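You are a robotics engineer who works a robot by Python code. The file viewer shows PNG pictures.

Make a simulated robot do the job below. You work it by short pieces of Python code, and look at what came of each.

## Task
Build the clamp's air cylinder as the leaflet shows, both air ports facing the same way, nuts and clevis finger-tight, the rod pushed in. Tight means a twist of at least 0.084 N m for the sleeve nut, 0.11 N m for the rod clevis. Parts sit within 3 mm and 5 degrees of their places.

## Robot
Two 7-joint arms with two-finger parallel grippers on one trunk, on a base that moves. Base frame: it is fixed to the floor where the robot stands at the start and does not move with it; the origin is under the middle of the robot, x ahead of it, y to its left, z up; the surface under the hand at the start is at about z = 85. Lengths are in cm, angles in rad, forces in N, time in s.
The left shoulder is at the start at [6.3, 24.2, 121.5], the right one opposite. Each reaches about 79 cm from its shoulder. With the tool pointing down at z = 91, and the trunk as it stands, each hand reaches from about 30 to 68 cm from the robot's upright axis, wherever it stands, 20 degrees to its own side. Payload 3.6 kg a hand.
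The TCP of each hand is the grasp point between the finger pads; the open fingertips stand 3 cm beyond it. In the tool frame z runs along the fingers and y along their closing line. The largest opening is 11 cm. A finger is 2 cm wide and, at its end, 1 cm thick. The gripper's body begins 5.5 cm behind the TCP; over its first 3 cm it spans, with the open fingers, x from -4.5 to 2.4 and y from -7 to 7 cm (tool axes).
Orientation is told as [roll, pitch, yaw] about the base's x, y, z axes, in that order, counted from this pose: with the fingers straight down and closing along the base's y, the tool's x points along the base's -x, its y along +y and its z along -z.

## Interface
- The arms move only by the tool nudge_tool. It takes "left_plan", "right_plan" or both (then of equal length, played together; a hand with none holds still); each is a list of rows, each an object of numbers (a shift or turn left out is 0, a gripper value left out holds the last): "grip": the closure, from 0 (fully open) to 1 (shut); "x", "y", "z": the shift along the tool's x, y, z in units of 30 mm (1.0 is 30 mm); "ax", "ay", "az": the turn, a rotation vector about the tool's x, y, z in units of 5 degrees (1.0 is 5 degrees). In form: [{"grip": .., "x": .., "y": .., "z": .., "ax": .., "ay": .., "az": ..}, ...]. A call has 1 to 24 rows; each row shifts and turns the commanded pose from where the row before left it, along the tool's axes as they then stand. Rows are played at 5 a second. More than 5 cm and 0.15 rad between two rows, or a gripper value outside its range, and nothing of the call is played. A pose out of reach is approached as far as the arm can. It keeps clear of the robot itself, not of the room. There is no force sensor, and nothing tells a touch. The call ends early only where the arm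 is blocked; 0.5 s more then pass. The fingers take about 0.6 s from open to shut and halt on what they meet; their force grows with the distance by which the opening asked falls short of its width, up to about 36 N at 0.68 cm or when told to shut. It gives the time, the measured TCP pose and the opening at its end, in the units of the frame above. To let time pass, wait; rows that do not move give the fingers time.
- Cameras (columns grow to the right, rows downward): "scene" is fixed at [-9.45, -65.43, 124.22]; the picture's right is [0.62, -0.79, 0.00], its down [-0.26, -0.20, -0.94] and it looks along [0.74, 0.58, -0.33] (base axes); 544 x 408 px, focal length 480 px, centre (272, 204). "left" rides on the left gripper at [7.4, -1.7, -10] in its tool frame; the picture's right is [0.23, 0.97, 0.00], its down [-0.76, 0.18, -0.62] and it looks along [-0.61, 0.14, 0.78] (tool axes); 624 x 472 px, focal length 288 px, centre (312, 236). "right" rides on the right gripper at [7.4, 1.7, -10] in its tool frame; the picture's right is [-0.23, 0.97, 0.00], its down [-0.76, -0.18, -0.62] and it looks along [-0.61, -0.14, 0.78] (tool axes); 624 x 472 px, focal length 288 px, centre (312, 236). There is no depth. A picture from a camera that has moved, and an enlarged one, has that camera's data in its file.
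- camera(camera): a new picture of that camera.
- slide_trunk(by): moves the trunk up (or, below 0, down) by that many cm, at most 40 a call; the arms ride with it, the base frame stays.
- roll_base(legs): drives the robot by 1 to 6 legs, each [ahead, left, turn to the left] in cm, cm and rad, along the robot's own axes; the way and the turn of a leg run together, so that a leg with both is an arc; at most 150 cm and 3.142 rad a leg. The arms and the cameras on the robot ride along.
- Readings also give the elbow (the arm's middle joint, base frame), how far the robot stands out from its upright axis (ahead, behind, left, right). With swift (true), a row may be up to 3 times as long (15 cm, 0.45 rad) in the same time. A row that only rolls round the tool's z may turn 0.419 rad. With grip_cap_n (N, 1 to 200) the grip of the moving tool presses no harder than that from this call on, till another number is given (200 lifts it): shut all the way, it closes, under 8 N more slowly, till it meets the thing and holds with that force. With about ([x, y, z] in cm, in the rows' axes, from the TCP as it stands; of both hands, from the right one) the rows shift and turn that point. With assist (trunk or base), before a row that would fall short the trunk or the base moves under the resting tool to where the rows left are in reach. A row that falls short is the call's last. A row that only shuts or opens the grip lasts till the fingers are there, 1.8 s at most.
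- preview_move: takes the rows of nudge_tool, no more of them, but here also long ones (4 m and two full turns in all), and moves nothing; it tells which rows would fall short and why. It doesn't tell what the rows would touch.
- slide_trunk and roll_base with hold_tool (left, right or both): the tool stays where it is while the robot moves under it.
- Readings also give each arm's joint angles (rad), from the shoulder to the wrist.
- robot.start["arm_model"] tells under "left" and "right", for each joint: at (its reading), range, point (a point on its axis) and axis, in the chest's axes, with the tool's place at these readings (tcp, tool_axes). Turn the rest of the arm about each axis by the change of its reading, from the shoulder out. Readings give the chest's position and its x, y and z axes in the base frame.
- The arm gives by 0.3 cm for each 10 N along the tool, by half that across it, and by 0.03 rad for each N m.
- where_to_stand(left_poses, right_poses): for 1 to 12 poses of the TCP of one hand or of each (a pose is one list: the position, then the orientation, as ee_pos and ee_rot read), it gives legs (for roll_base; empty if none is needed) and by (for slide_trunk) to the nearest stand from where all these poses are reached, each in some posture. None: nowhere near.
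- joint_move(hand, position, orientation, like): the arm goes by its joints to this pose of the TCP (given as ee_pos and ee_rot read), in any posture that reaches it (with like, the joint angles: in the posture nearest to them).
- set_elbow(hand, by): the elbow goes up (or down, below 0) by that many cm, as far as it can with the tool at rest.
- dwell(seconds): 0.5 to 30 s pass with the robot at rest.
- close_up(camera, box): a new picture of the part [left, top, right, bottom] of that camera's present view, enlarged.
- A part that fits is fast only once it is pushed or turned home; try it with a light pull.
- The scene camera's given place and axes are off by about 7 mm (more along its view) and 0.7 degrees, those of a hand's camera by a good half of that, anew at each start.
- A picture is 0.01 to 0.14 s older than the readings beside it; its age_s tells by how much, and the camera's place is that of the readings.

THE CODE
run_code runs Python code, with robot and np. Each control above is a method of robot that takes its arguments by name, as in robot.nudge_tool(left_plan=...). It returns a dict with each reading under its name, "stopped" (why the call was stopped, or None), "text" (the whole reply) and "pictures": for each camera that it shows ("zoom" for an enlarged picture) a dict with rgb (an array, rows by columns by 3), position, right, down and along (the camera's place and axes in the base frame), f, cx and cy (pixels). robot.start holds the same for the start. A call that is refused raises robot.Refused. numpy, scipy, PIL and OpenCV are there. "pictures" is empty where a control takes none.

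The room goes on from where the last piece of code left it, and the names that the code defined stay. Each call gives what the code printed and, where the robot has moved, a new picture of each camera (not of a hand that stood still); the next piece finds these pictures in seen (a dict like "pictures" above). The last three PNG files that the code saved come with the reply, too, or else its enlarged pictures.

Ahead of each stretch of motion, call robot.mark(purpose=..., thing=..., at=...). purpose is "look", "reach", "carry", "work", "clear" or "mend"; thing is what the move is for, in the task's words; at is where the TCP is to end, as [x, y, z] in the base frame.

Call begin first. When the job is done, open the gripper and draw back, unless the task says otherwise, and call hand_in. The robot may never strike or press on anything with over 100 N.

Request:
begin()

```text
The code runs in /workdir/runs/start0.
t: 0.0
left_ee_pos: [40.05, 9.75, 123.2]
left_ee_rot: [-0.001, 0.0, 0.0]
left_gripper_width: 10.97
left_joint angles: [2.398, 0.489, -1.765, 1.794, 2.836, -1.943, 1.883]
left_elbow: [28.78, 36.49, 140.14]
right_ee_pos: [41.44, -22.5, 117.62]
right_ee_rot: [-0.001, 0.0, 0.001]
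right_gripper_width: 10.99
right_joint angles: [2.107, 0.887, -1.578, 1.965, -1.974, 2.189, -2.798]
right_elbow: [26.48, -46.28, 130.47]
trunk travel left (down, up): [-33.1, 43.2]
robot x, y, heading: [0.26, -0.01, -0.0]
stands out: [47.0, 27.0, 42.7, 52.8]
chest position: [4.38, -0.02, 121.78]
chest axes: [[0.9926, 0.0, -0.1217], [0.0, 1.0, 0.0001], [0.1217, -0.0001, 0.9926]]
at 0 s; pictures: scene, right, left
```

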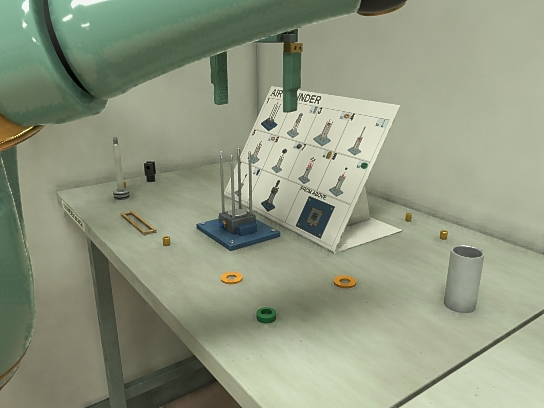

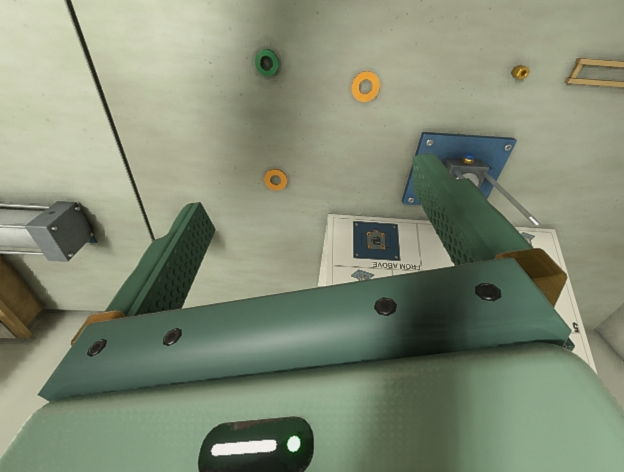

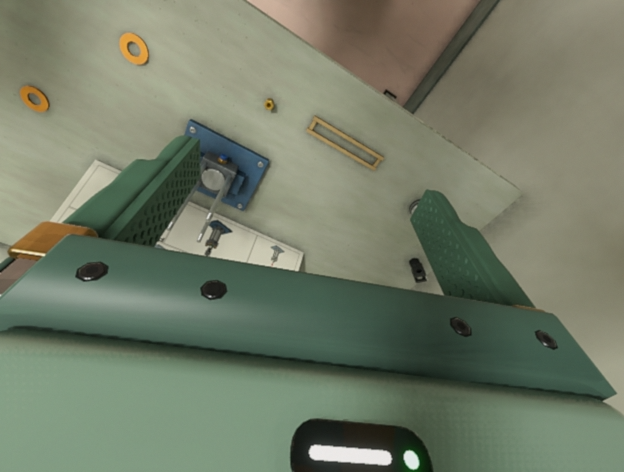

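```python
from PIL import Image
import json
print(robot.start.keys())
for k,v in robot.start['pictures'].items():
    print(k,{a:b for a,b in v.items() if a!='rgb'})
print(robot.start['arm_model'])
r=robot.close_up(camera='scene',box=[220,80,410,260])
print(r['text'])
Image.fromarray(r['pictures']['zoom']['rgb']).save('z1.png')
print(r['pictures']['zoom']['rgb'].shape)
```

```text
dict_keys(['stopped', 'text', 't', 'left_ee_pos', 'left_ee_rot', 'left_gripper_width', 'left_joint angles', 'left_elbow', 'right_ee_pos', 'right_ee_rot', 'right_gripper_width', 'right_joint angles', 'right_elbow', 'trunk travel left (down, up)', 'robot x, y, heading', 'stands out', 'chest position', 'chest axes', 'pictures', 'arm_model'])
scene {'position': array([ -9.45, -65.43, 124.22]), 'right': array([ 0.6162, -0.7876,  0.    ]), 'down': array([-0.2601, -0.2035, -0.9439]), 'along': array([ 0.7434,  0.5817, -0.3302]), 'f': 479.5, 'cx': 272.0, 'cy': 204.0, 'age_s': 0.112}
right {'position': array([ 34.01, -20.86, 127.68]), 'right': array([ 0.2269,  0.9739, -0.0013]), 'down': array([ 0.7634, -0.1771,  0.6213]), 'along': array([ 0.6048, -0.1419, -0.7836]), 'f': 288.4, 'cx': 312.0, 'cy': 236.0, 'age_s': 0.039}
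left {'position': array([ 32.78,   8.03, 133.16]), 'right': array([-0.2292,  0.9734, -0.0011]), 'down': array([0.7616, 0.18  , 0.6226]), 'along': array([ 0.6063,  0.1418, -0.7826]), 'f': 288.4, 'cx': 312.0, 'cy': 236.0, 'age_s': 0.049}
{'left': {'at': [2.39808, 0.48887, -1.76383, 1.79385, 2.83633, -1.94273, 1.88321], 'range': [[-1.15192, 2.96706], [-0.40143, 2.56563], [-2.56563, 2.56563], [0.03491, 2.51327], [-2.86234, 2.86234], [-2.86234, 2.86234], [-3.00197, 3.00197]], 'point': [[1.94, 17.38, 0.02], [1.94, 24.18, 0.02], [7.53, 28.57, 6.1], [21.89, 36.3, 20.92], [26.74, 28.34, 23.46], [32.8, 9.75, 24.65], [33.48, 9.75, 19.19]], 'axis': [[0.0, -1.0, 0.0001], [-0.7364, 0.0001, 0.6765], [-0.5973, -0.4696, -0.6501], [0.6618, 0.1693, -0.7303], [-0.3097, 0.9489, -0.0607], [-0.8792, 0.2655, 0.3957], [-0.1222, 0.0001, 0.9925]], 'slides': [False, False, False, False, False, False, False], 'tcp': [35.12, 9.75, 5.79], 'tool_axes': [[-0.9925, -0.0008, -0.1222], [-0.0008, 1.0, -0.0002], [0.1222, -0.0001, -0.9925]]}, 'right': {'at': [2.10609, 0.8861, -1.57813, 1.96576, -1.97362, 2.18794, -2.79811], 'range': [[-1.15192, 2.96706], [-0.40143, 2.56563], [-2.56563, 2.56563], [0.03491, 2.51327], [-2.86234, 2.86234], [-2.86234, 2.86234], [-3.00197, 3.00197]], 'point': [[1.94, -17.36, 0.02], [1.94, -24.16, 0.02], [7.03, -31.41, 3.05], [20.86, -46.48, 11.23], [26.84, -39.73, 14.71], [34.85, -22.46, 19.31], [35.52, -22.47, 13.85]], 'axis': [[0.0, -1.0, 0.0001], [0.5106, -0.0001, -0.8598], [0.5438, -0.7746, 0.323], [-0.5057, 0.0046, 0.8627], [0.4089, 0.8818, 0.235], [-0.2289, 0.8151, -0.5321], [0.1215, -0.0003, -0.9926]], 'slides': [False, False, False, False, False, False, False], 'tcp': [37.16, -22.47, 0.45], 'tool_axes': [[-0.9926, -0.0003, -0.1215], [-0.0003, 1.0, -0.0003], [0.1215, -0.0003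, -0.9926]]}}
2.27 times; it has an f, cx and cy of its own
(408, 544, 3)
at 0 s; pictures: z1.png
```

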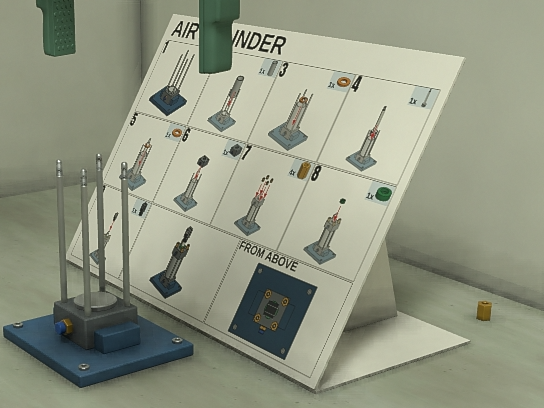

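```python
def zoom(cam,box,name=None,scale=2):
    r=robot.close_up(camera=cam,box=box)
    p=r['pictures']['zoom']
    im=Image.fromarray(p['rgb'])
    if name:
        im2=im.resize((im.width*scale,im.height*scale),Image.LANCZOS) if scale!=1 else im
        im2.save(name)
    return p
zoom('scene',[250,92,340,160],'z1.png')
zoom('scene',[315,100,405,168],'z2.png')
zoom('scene',[235,125,325,193],'z3.png')
```

```text
at 0 s; pictures: z1.png, z2.png, z3.png
```

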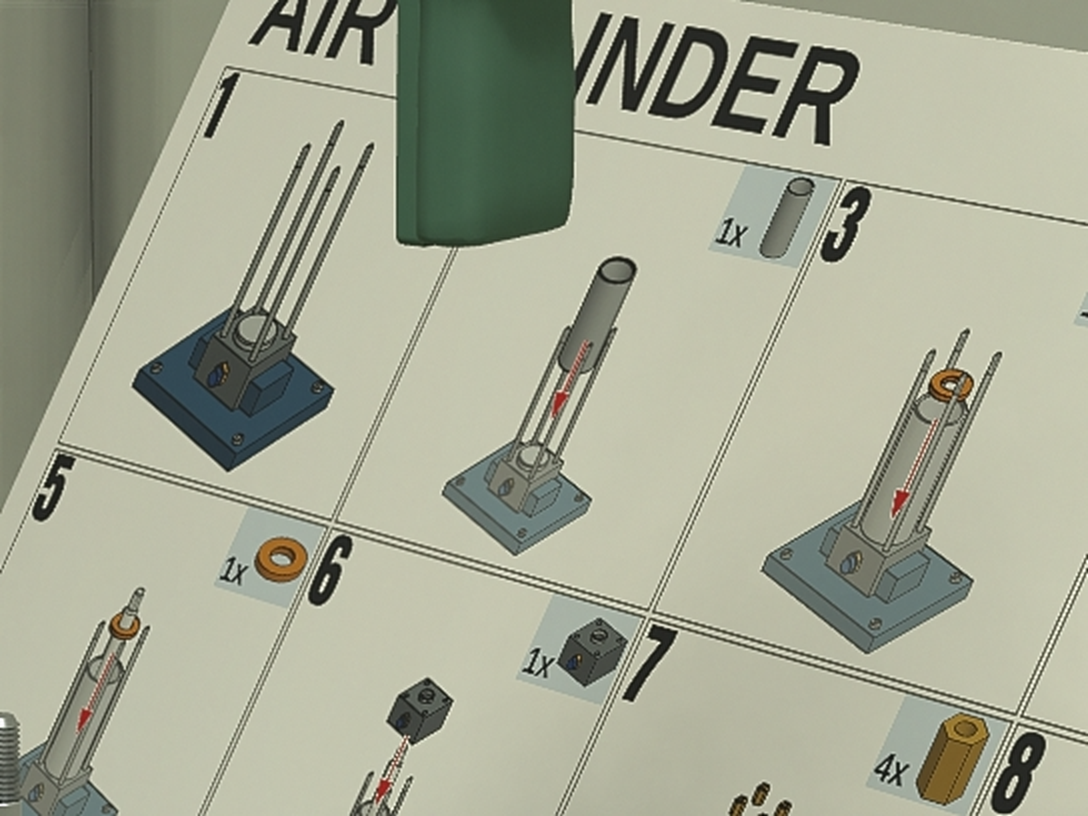

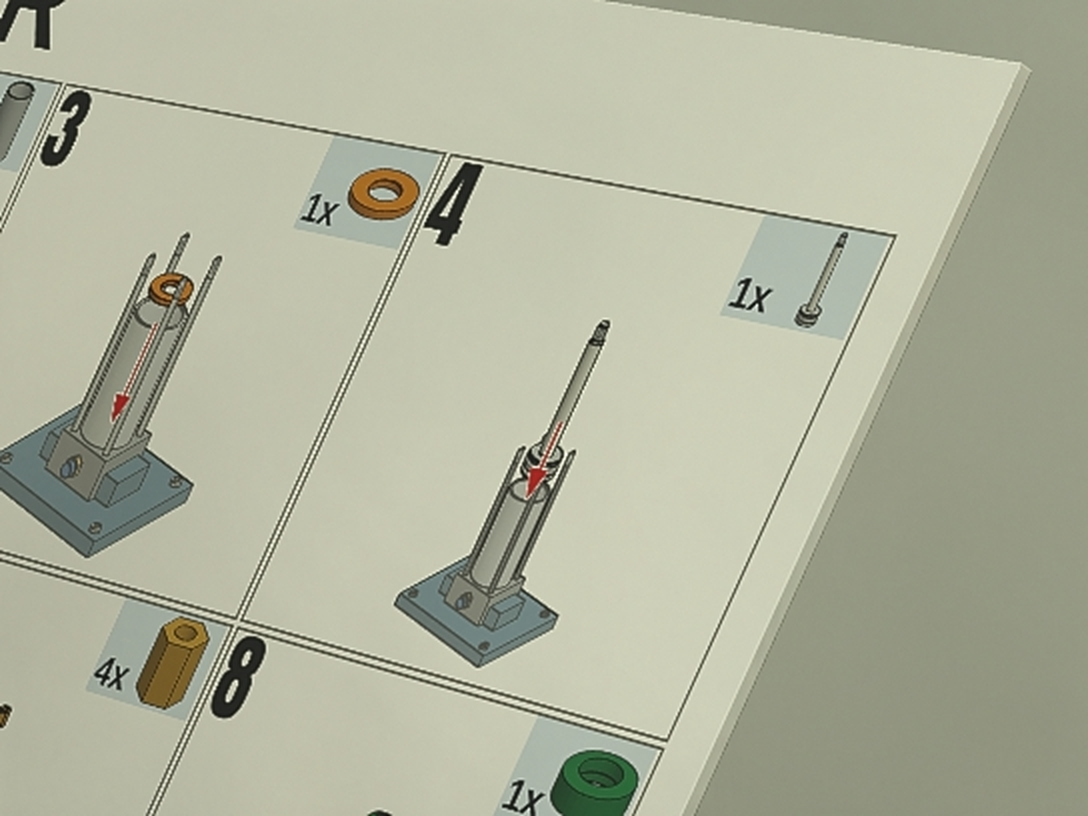

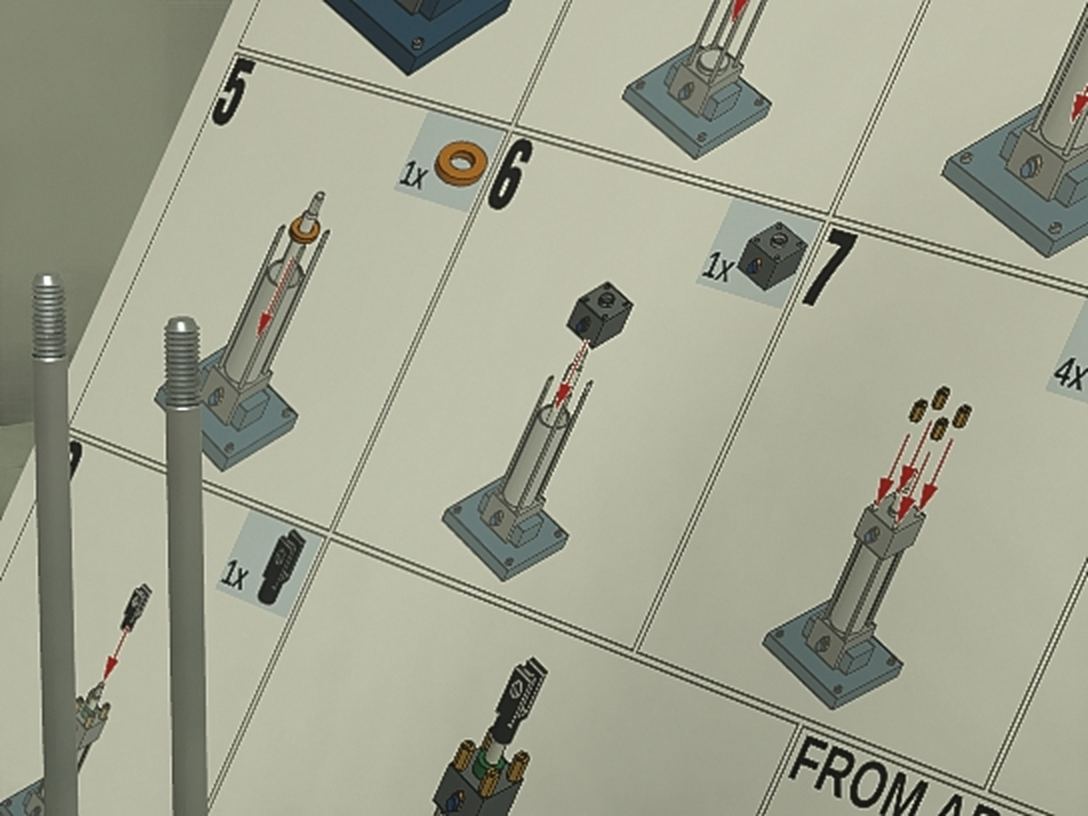

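```python
zoom('scene',[295,135,385,203],'z1.png')
zoom('scene',[215,160,305,228],'z2.png')
zoom('scene',[275,178,365,246],'z3.png')
```

```text
at 0 s; pictures: z1.png, z2.png, z3.png
```

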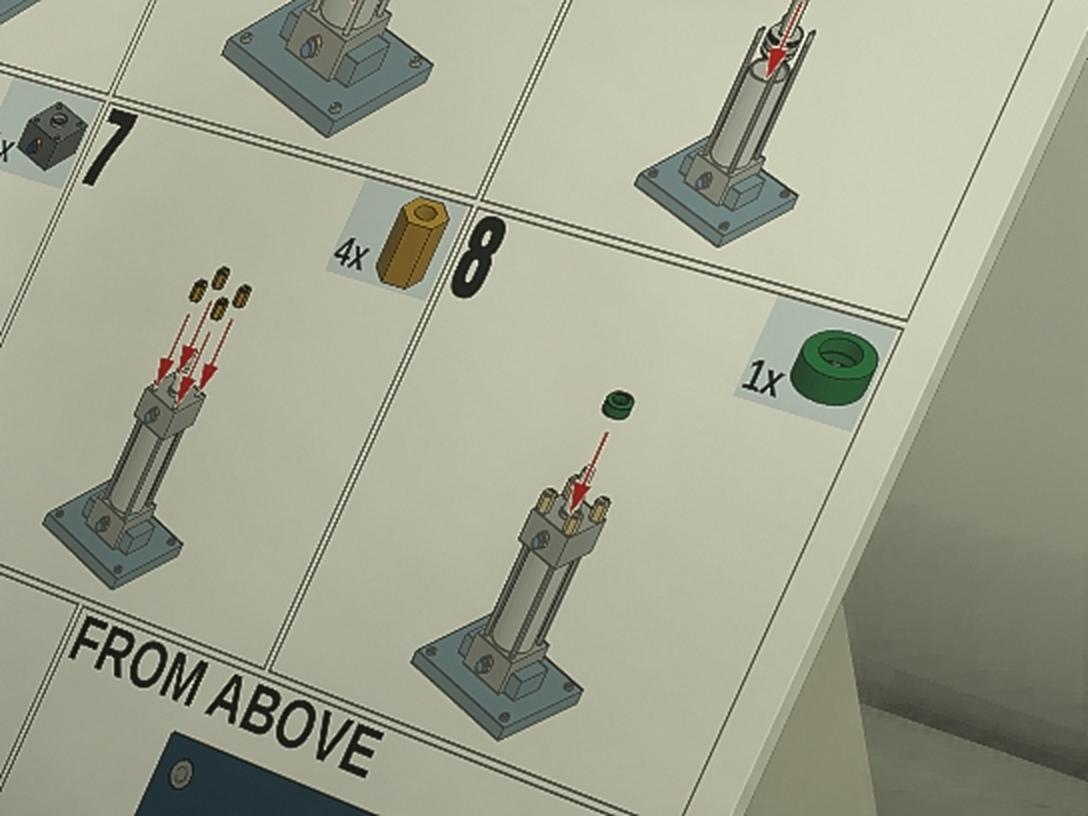

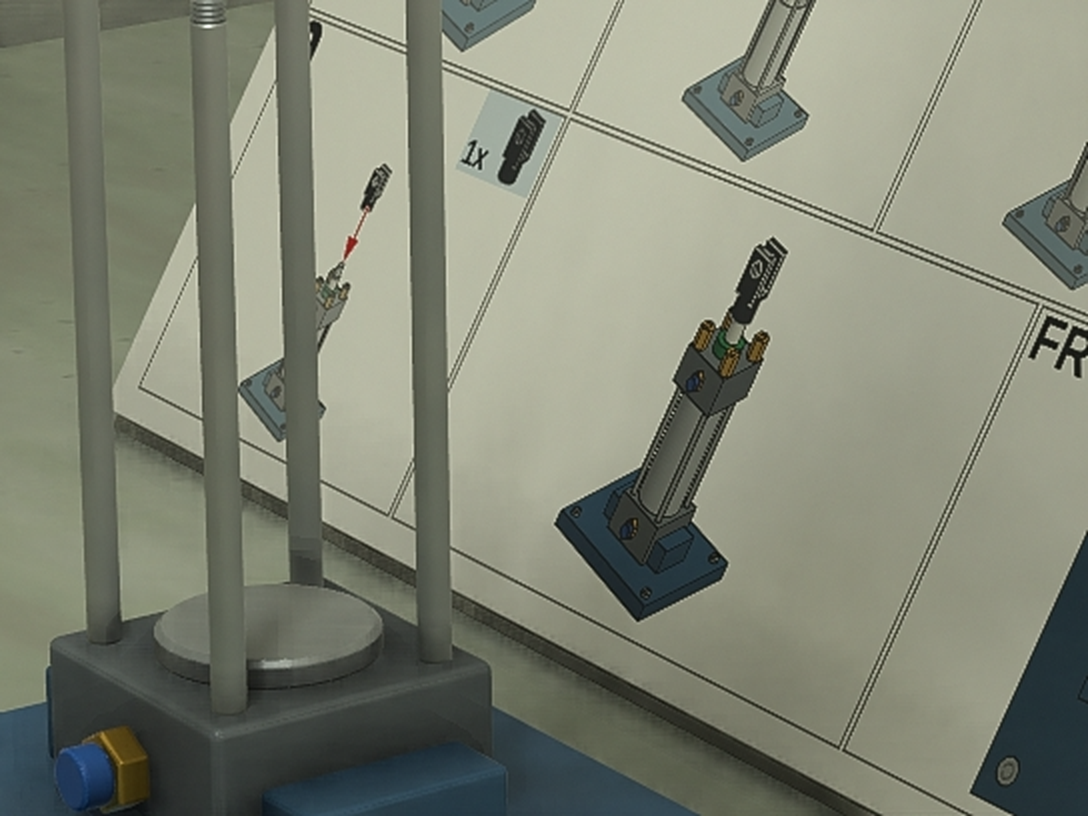

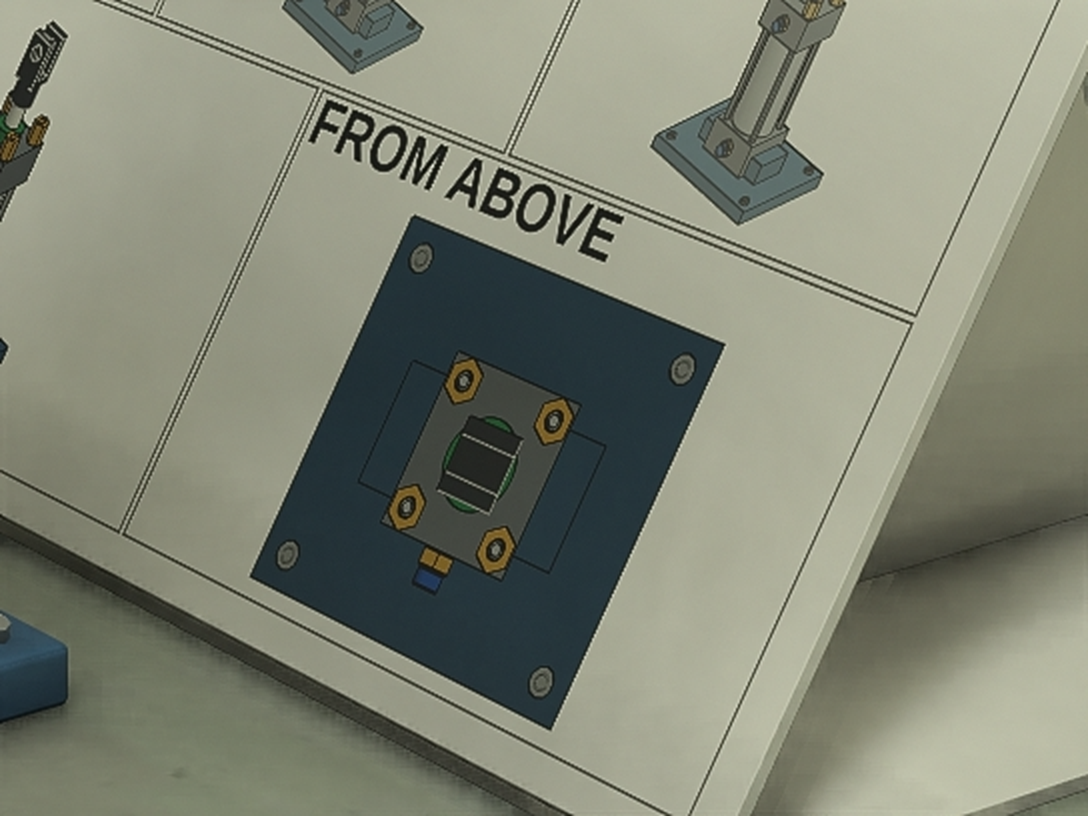

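```python
zoom('scene',[85,125,205,215],'z1.png')
zoom('scene',[110,195,290,330],'z2.png')
zoom('scene',[380,195,544,318],'z3.png')
```

```text
at 0 s; pictures: z1.png, z2.png, z3.png
```

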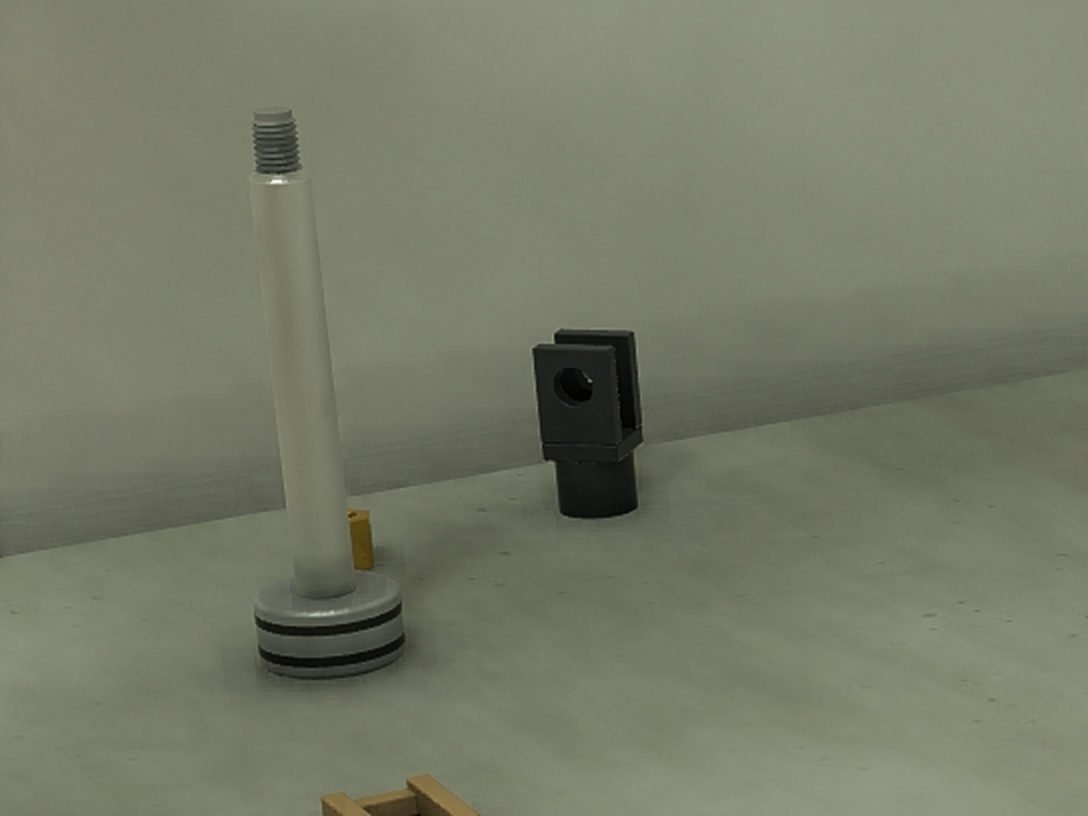

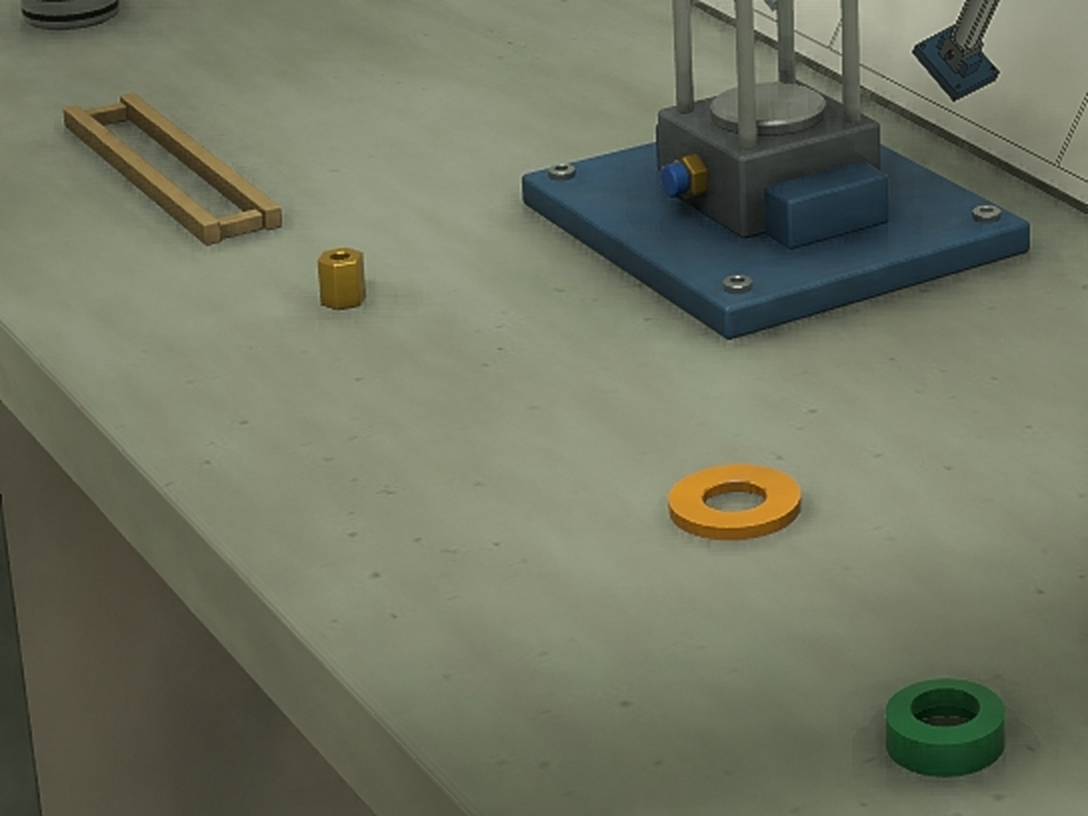

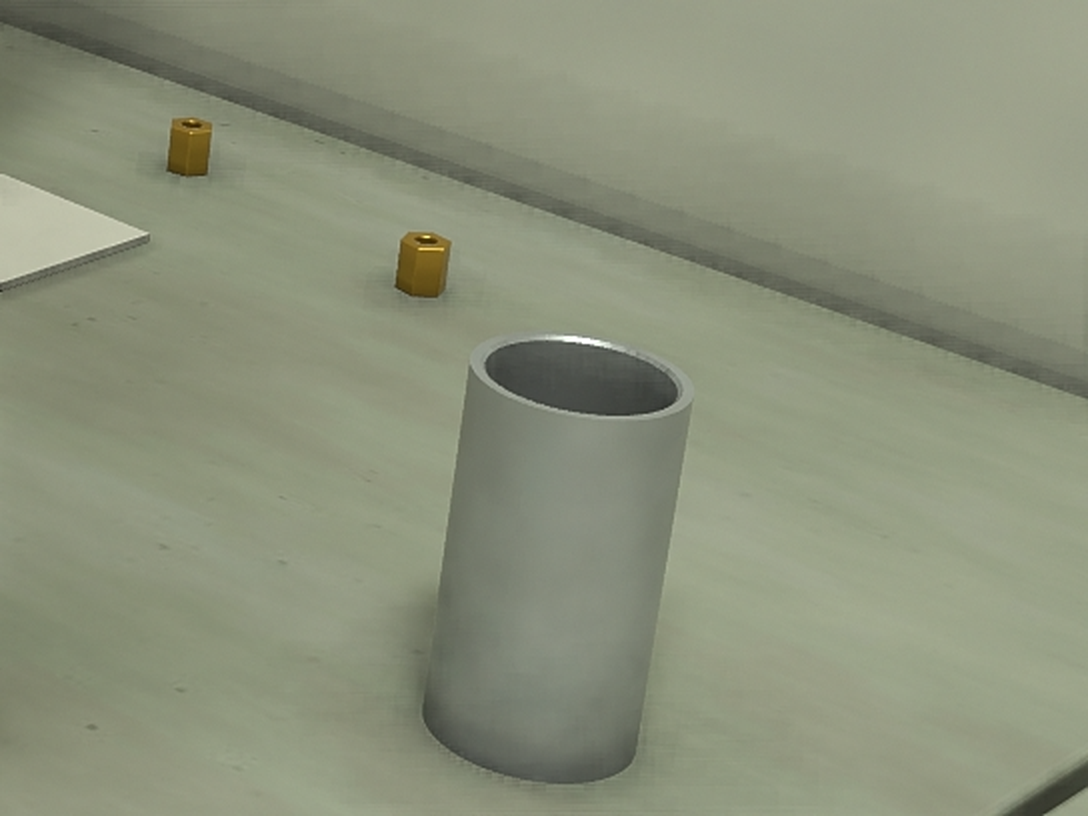

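```python
zoom('right',[0,150,240,330],'z1.png')
zoom('right',[380,30,624,215],'z2.png')
zoom('left',[280,100,540,300],'z3.png')
```

```text
at 0 s; pictures: z1.png, z2.png, z3.png
```

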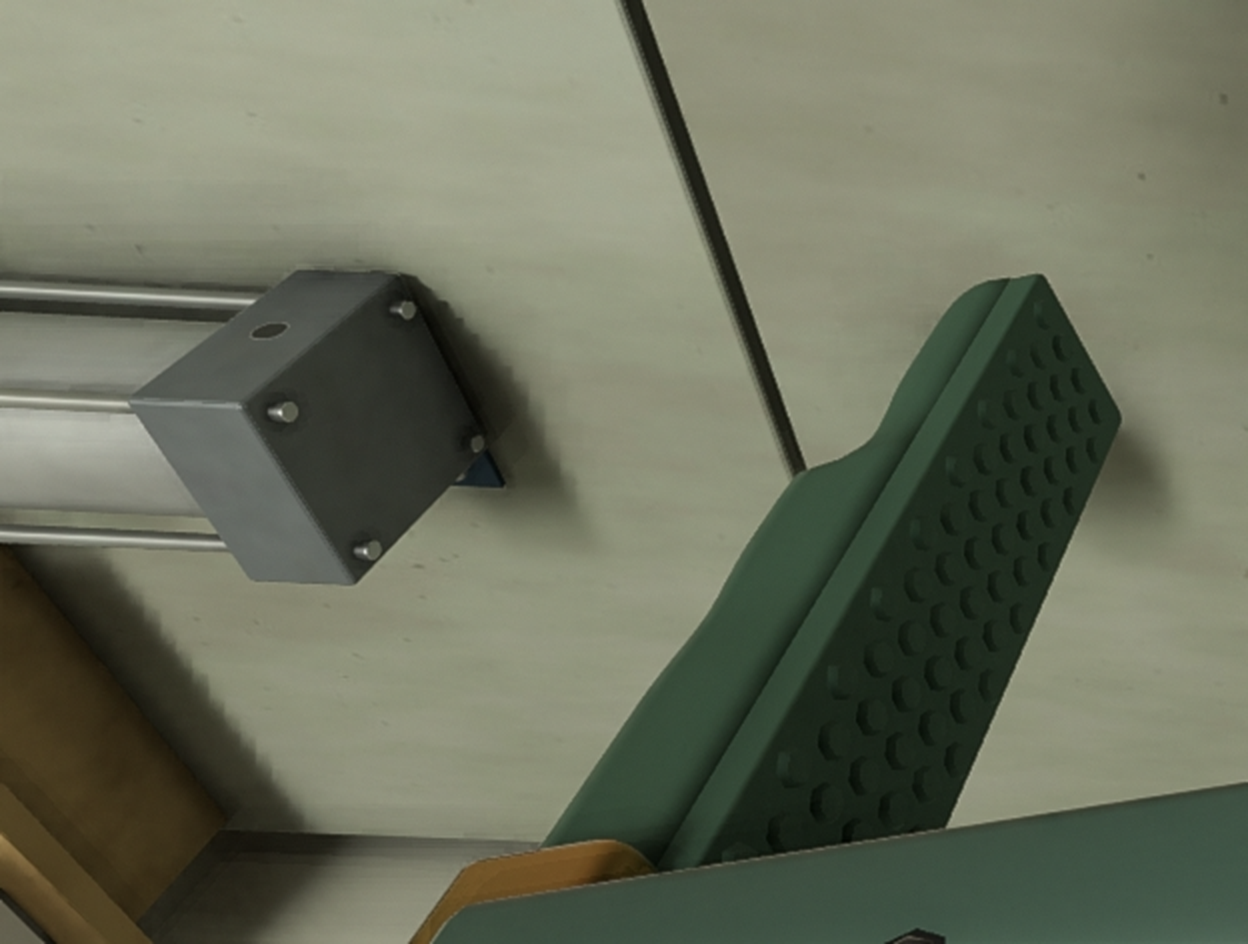

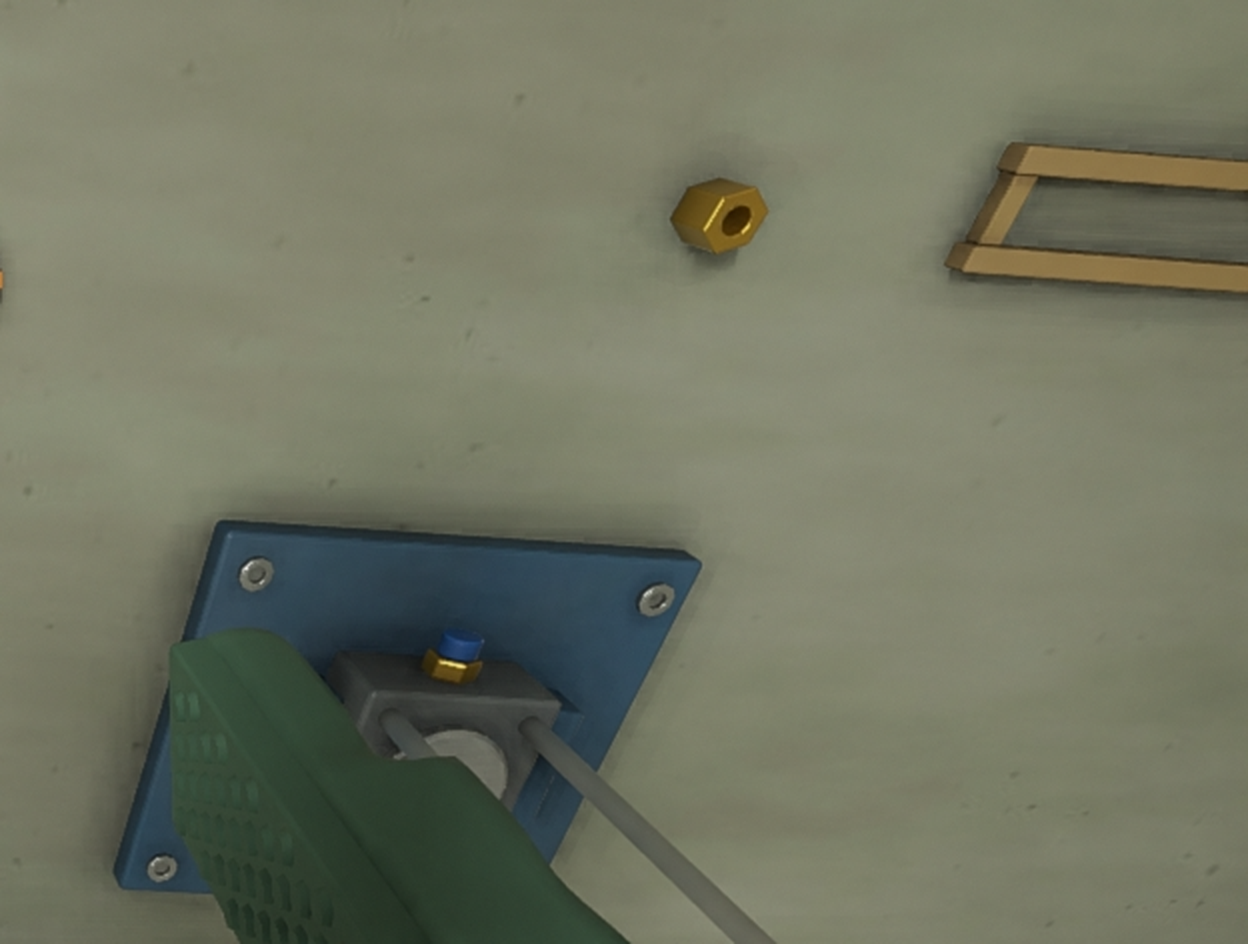

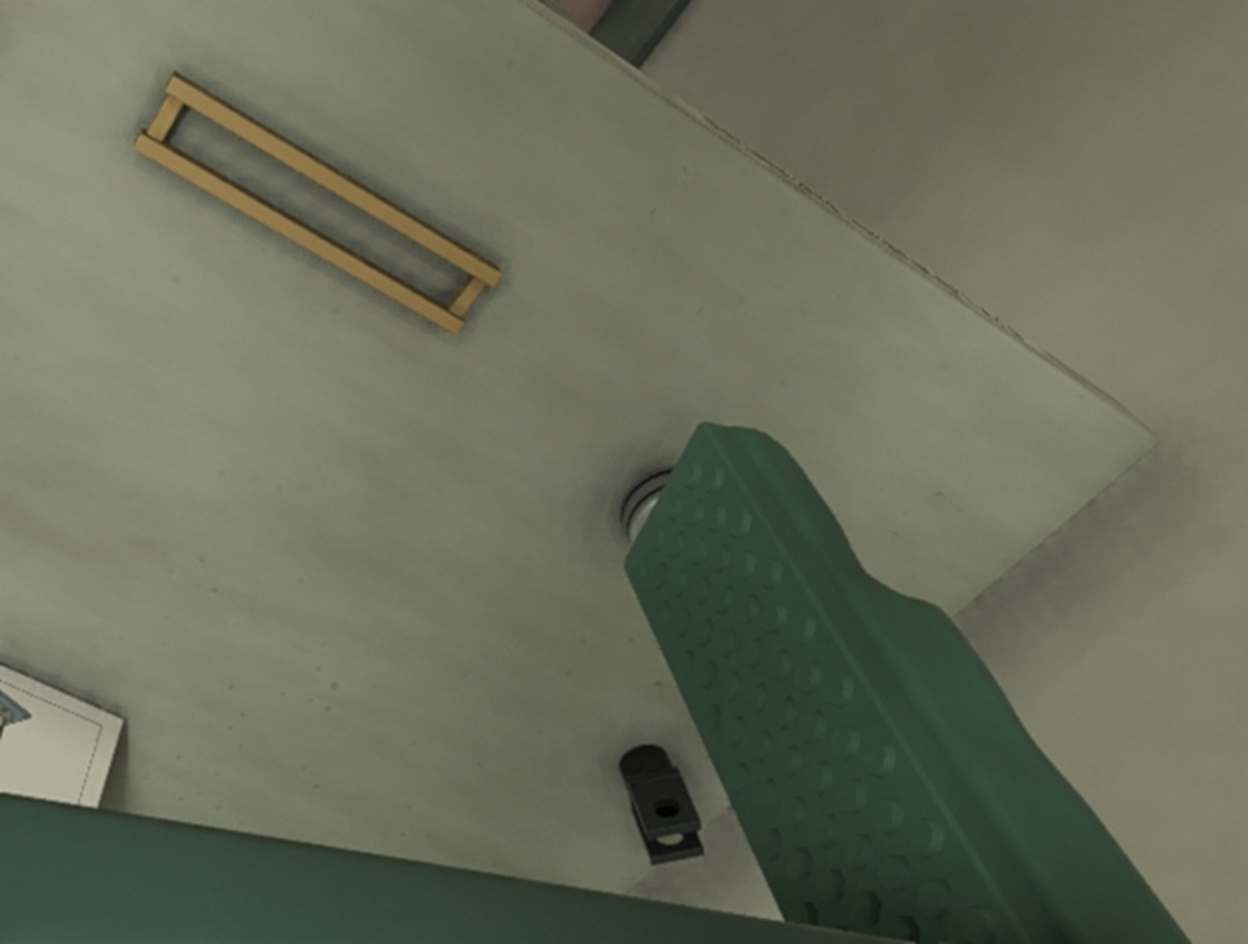

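```python
import cv2
from scipy.spatial.transform import Rotation as Rot
np.set_printoptions(precision=3,suppress=True,linewidth=160)
def ray(p,u,v):
    d=np.array(p['along'])+np.array(p['right'])*(u-p['cx'])/p['f']+np.array(p['down'])*(v-p['cy'])/p['f']
    return np.array(p['position'],float),d/np.linalg.norm(d)
def onz(p,u,v,z):
    o,d=ray(p,u,v); return o+d*(z-o[2])/d[2]
def proj(p,X):
    X=np.asarray(X,float); d=X-np.array(p['position']); w=d@np.array(p['along'])
    return np.stack([p['cx']+p['f']*(d@np.array(p['right']))/w, p['cy']+p['f']*(d@np.array(p['down']))/w],-1)
def tri(rays):
    A=np.zeros((3,3));b=np.zeros(3)
    for o,d in rays:
        M=np.eye(3)-np.outer(d,d);A+=M;b+=M@o
    X=np.linalg.solve(A,b)
    return X,[float(np.linalg.norm(np.cross(X-o,d))) for o,d in rays]
S0=robot.start['pictures']
sc,R0,L0=S0['scene'],S0['right'],S0['left']
print('washer1',tri([ray(sc,231.5,277),ray(R0,366,87),ray(L0,133.5,48.5)]))
print('washer2',tri([ray(sc,344.5,281.5),ray(R0,275.5,180),ray(L0,34,98)]))
print('green',tri([ray(sc,266,312),ray(R0,266,63)]))
print('nut1',tri([ray(sc,166.5,237.3),ray(R0,524,73),ray(L0,269,106)]))
for n,uv in dict(tube=(460,303),nutA=(408.5,220),nutB=(443.5,238),piston=(121.5,196),clevis=(151,180),nutC=(124,187),base=(238,236),edge1=(57,191),edge2=(240,400),back=(400,205),back2=(543,252),leafR=(335,252),leafL=(224,191),stand=(402,231)).items():
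    print(n,onz(sc,*uv,85))
zoom('scene',[320,170,420,245],'z1.png')
zoom('scene',[160,140,260,215],'z2.png')
zoom('left',[0,60,320,300],'z3.png')
```

```text
washer1 (array([ 43.321, -15.485,  85.628]), [0.20745863292794423, 0.4714688351218953, 0.49991531028521086])
washer2 (array([ 53.585, -31.29 ,  85.695]), [0.19211322982251786, 0.36578224615009425, 0.5144094734731807])
green (array([ 37.83 , -27.545,  86.449]), [0.17633286711634308, 0.17633286711634658])
nut1 (array([46.041,  4.042, 86.721]), [0.34550674000675535, 0.5920200515211224, 0.39669287903087125])
tube [ 60.111 -48.184  85.   ]
nutA [ 89.239 -27.402  85.   ]
nutB [ 83.912 -37.227  85.   ]
piston [59.689 38.378 85.   ]
clevis [73.843 44.158 85.   ]
nutC [64.887 44.538 85.   ]
base [58.613 -3.191 85.   ]
edge1 [51.6   55.647 85.   ]
edge2 [ 23.193 -35.245  85.   ]
back [ 97.683 -21.622  85.   ]
back2 [ 88.96  -54.699  85.   ]
leafR [ 64.275 -23.148  85.   ]
leafL [79.232 20.329 85.   ]
stand [ 82.2   -28.935  85.   ]
at 0 s; pictures: z1.png, z2.png, z3.png
```

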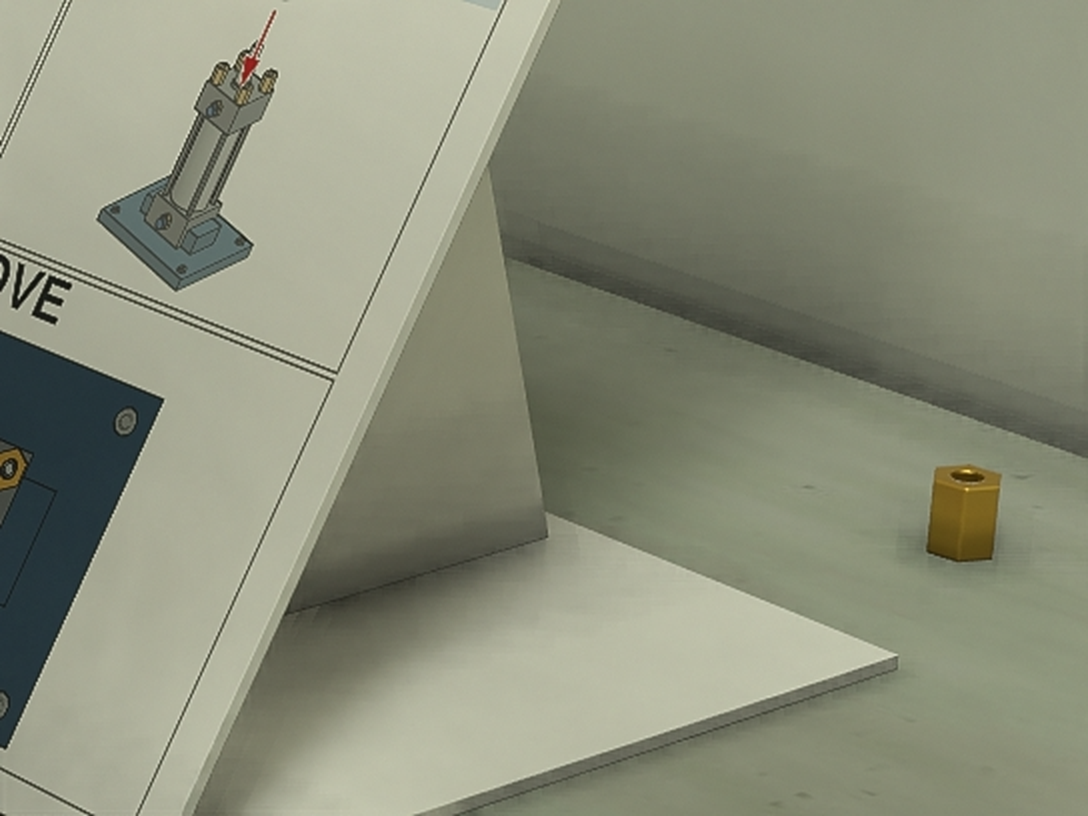

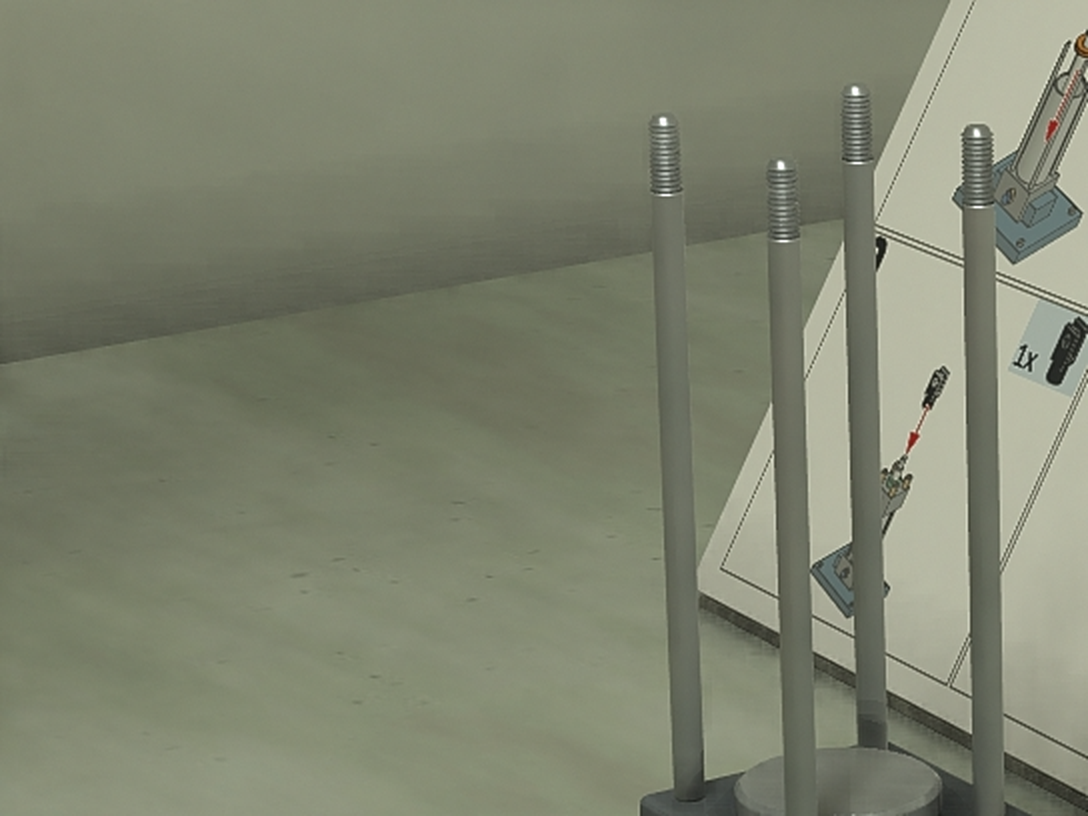

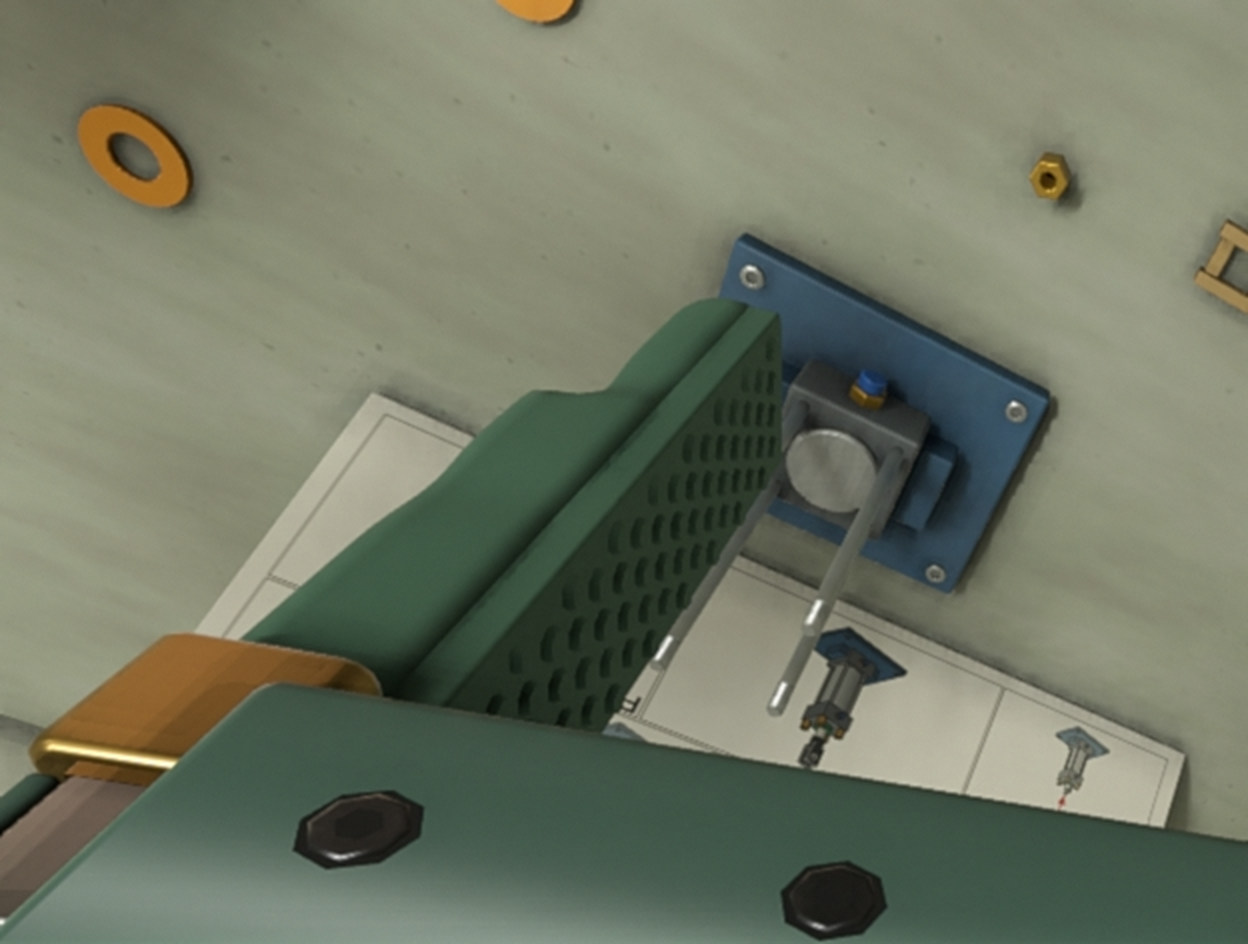

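```python
from PIL import ImageDraw
def show(p,name,scale=2,marks=None,grid=True,lines=None):
    im=Image.fromarray(p['rgb']).resize((p['rgb'].shape[1]*scale,p['rgb'].shape[0]*scale),Image.BICUBIC)
    d=ImageDraw.Draw(im)
    if grid:
        for u in range(0,p['rgb'].shape[1],50):
            d.line([(u*scale,0),(u*scale,8)],fill=(255,0,0)); d.text((u*scale+2,8),str(u),fill=(255,0,0))
        for v in range(50,p['rgb'].shape[0],50):
            d.line([(0,v*scale),(8,v*scale)],fill=(255,0,0)); d.text((10,v*scale-4),str(v),fill=(255,0,0))
    if marks is not None:
        for u,v in marks:
            d.line([(u*scale-5,v*scale),(u*scale+5,v*scale)],fill=(255,0,255)); d.line([(u*scale,v*scale-5),(u*scale,v*scale+5)],fill=(255,0,255))
    if lines is not None:
        for L in lines:
            d.line([(float(u*scale),float(v*scale)) for u,v in L],fill=(0,255,255))
    im.save(name)
def zat(cam,u,v,k=6):
    W,H=(544,408) if cam=='scene' else (624,472)
    w,h=W/k,H/k
    l=min(max(u-w/2,0),W-w); t=min(max(v-h/2,0),H-h)
    r=robot.close_up(camera=cam,box=[float(l),float(t),float(l+w),float(t+h)])
    p=r['pictures']['zoom']; p['cam']=cam
    return p
Zs1=zat('scene',238,225); Zr1=zat('right',462,168,5); Zl1=zat('left',226,185,4)
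for p in (Zs1,Zr1,Zl1): print({a:b for a,b in p.items() if a!='rgb'})
show(Zs1,'z1.png');show(Zr1,'z2.png');show(Zl1,'z3.png')
```

```text
{'position': array([ -9.45, -65.43, 124.22]), 'right': array([ 0.616, -0.788,  0.   ]), 'down': array([-0.26 , -0.203, -0.944]), 'along': array([ 0.743,  0.582, -0.33 ]), 'f': 2877.1, 'cx': 476.0, 'cy': 78.0, 'age_s': 0.112, 'cam': 'scene'}
{'position': array([ 34.01, -20.86, 127.68]), 'right': array([ 0.227,  0.974, -0.001]), 'down': array([ 0.763, -0.177,  0.621]), 'along': array([ 0.605, -0.142, -0.784]), 'f': 1442.2, 'cx': -438.0, 'cy': 576.0, 'age_s': 0.039, 'cam': 'right'}
{'position': array([ 32.78,   8.03, 133.16]), 'right': array([-0.229,  0.973, -0.001]), 'down': array([0.762, 0.18 , 0.623]), 'along': array([ 0.606,  0.142, -0.783]), 'f': 1153.8, 'cx': 656.0, 'cy': 440.0, 'age_s': 0.049, 'cam': 'left'}
at 0 s; pictures: z1.png, z2.png, z3.png
```

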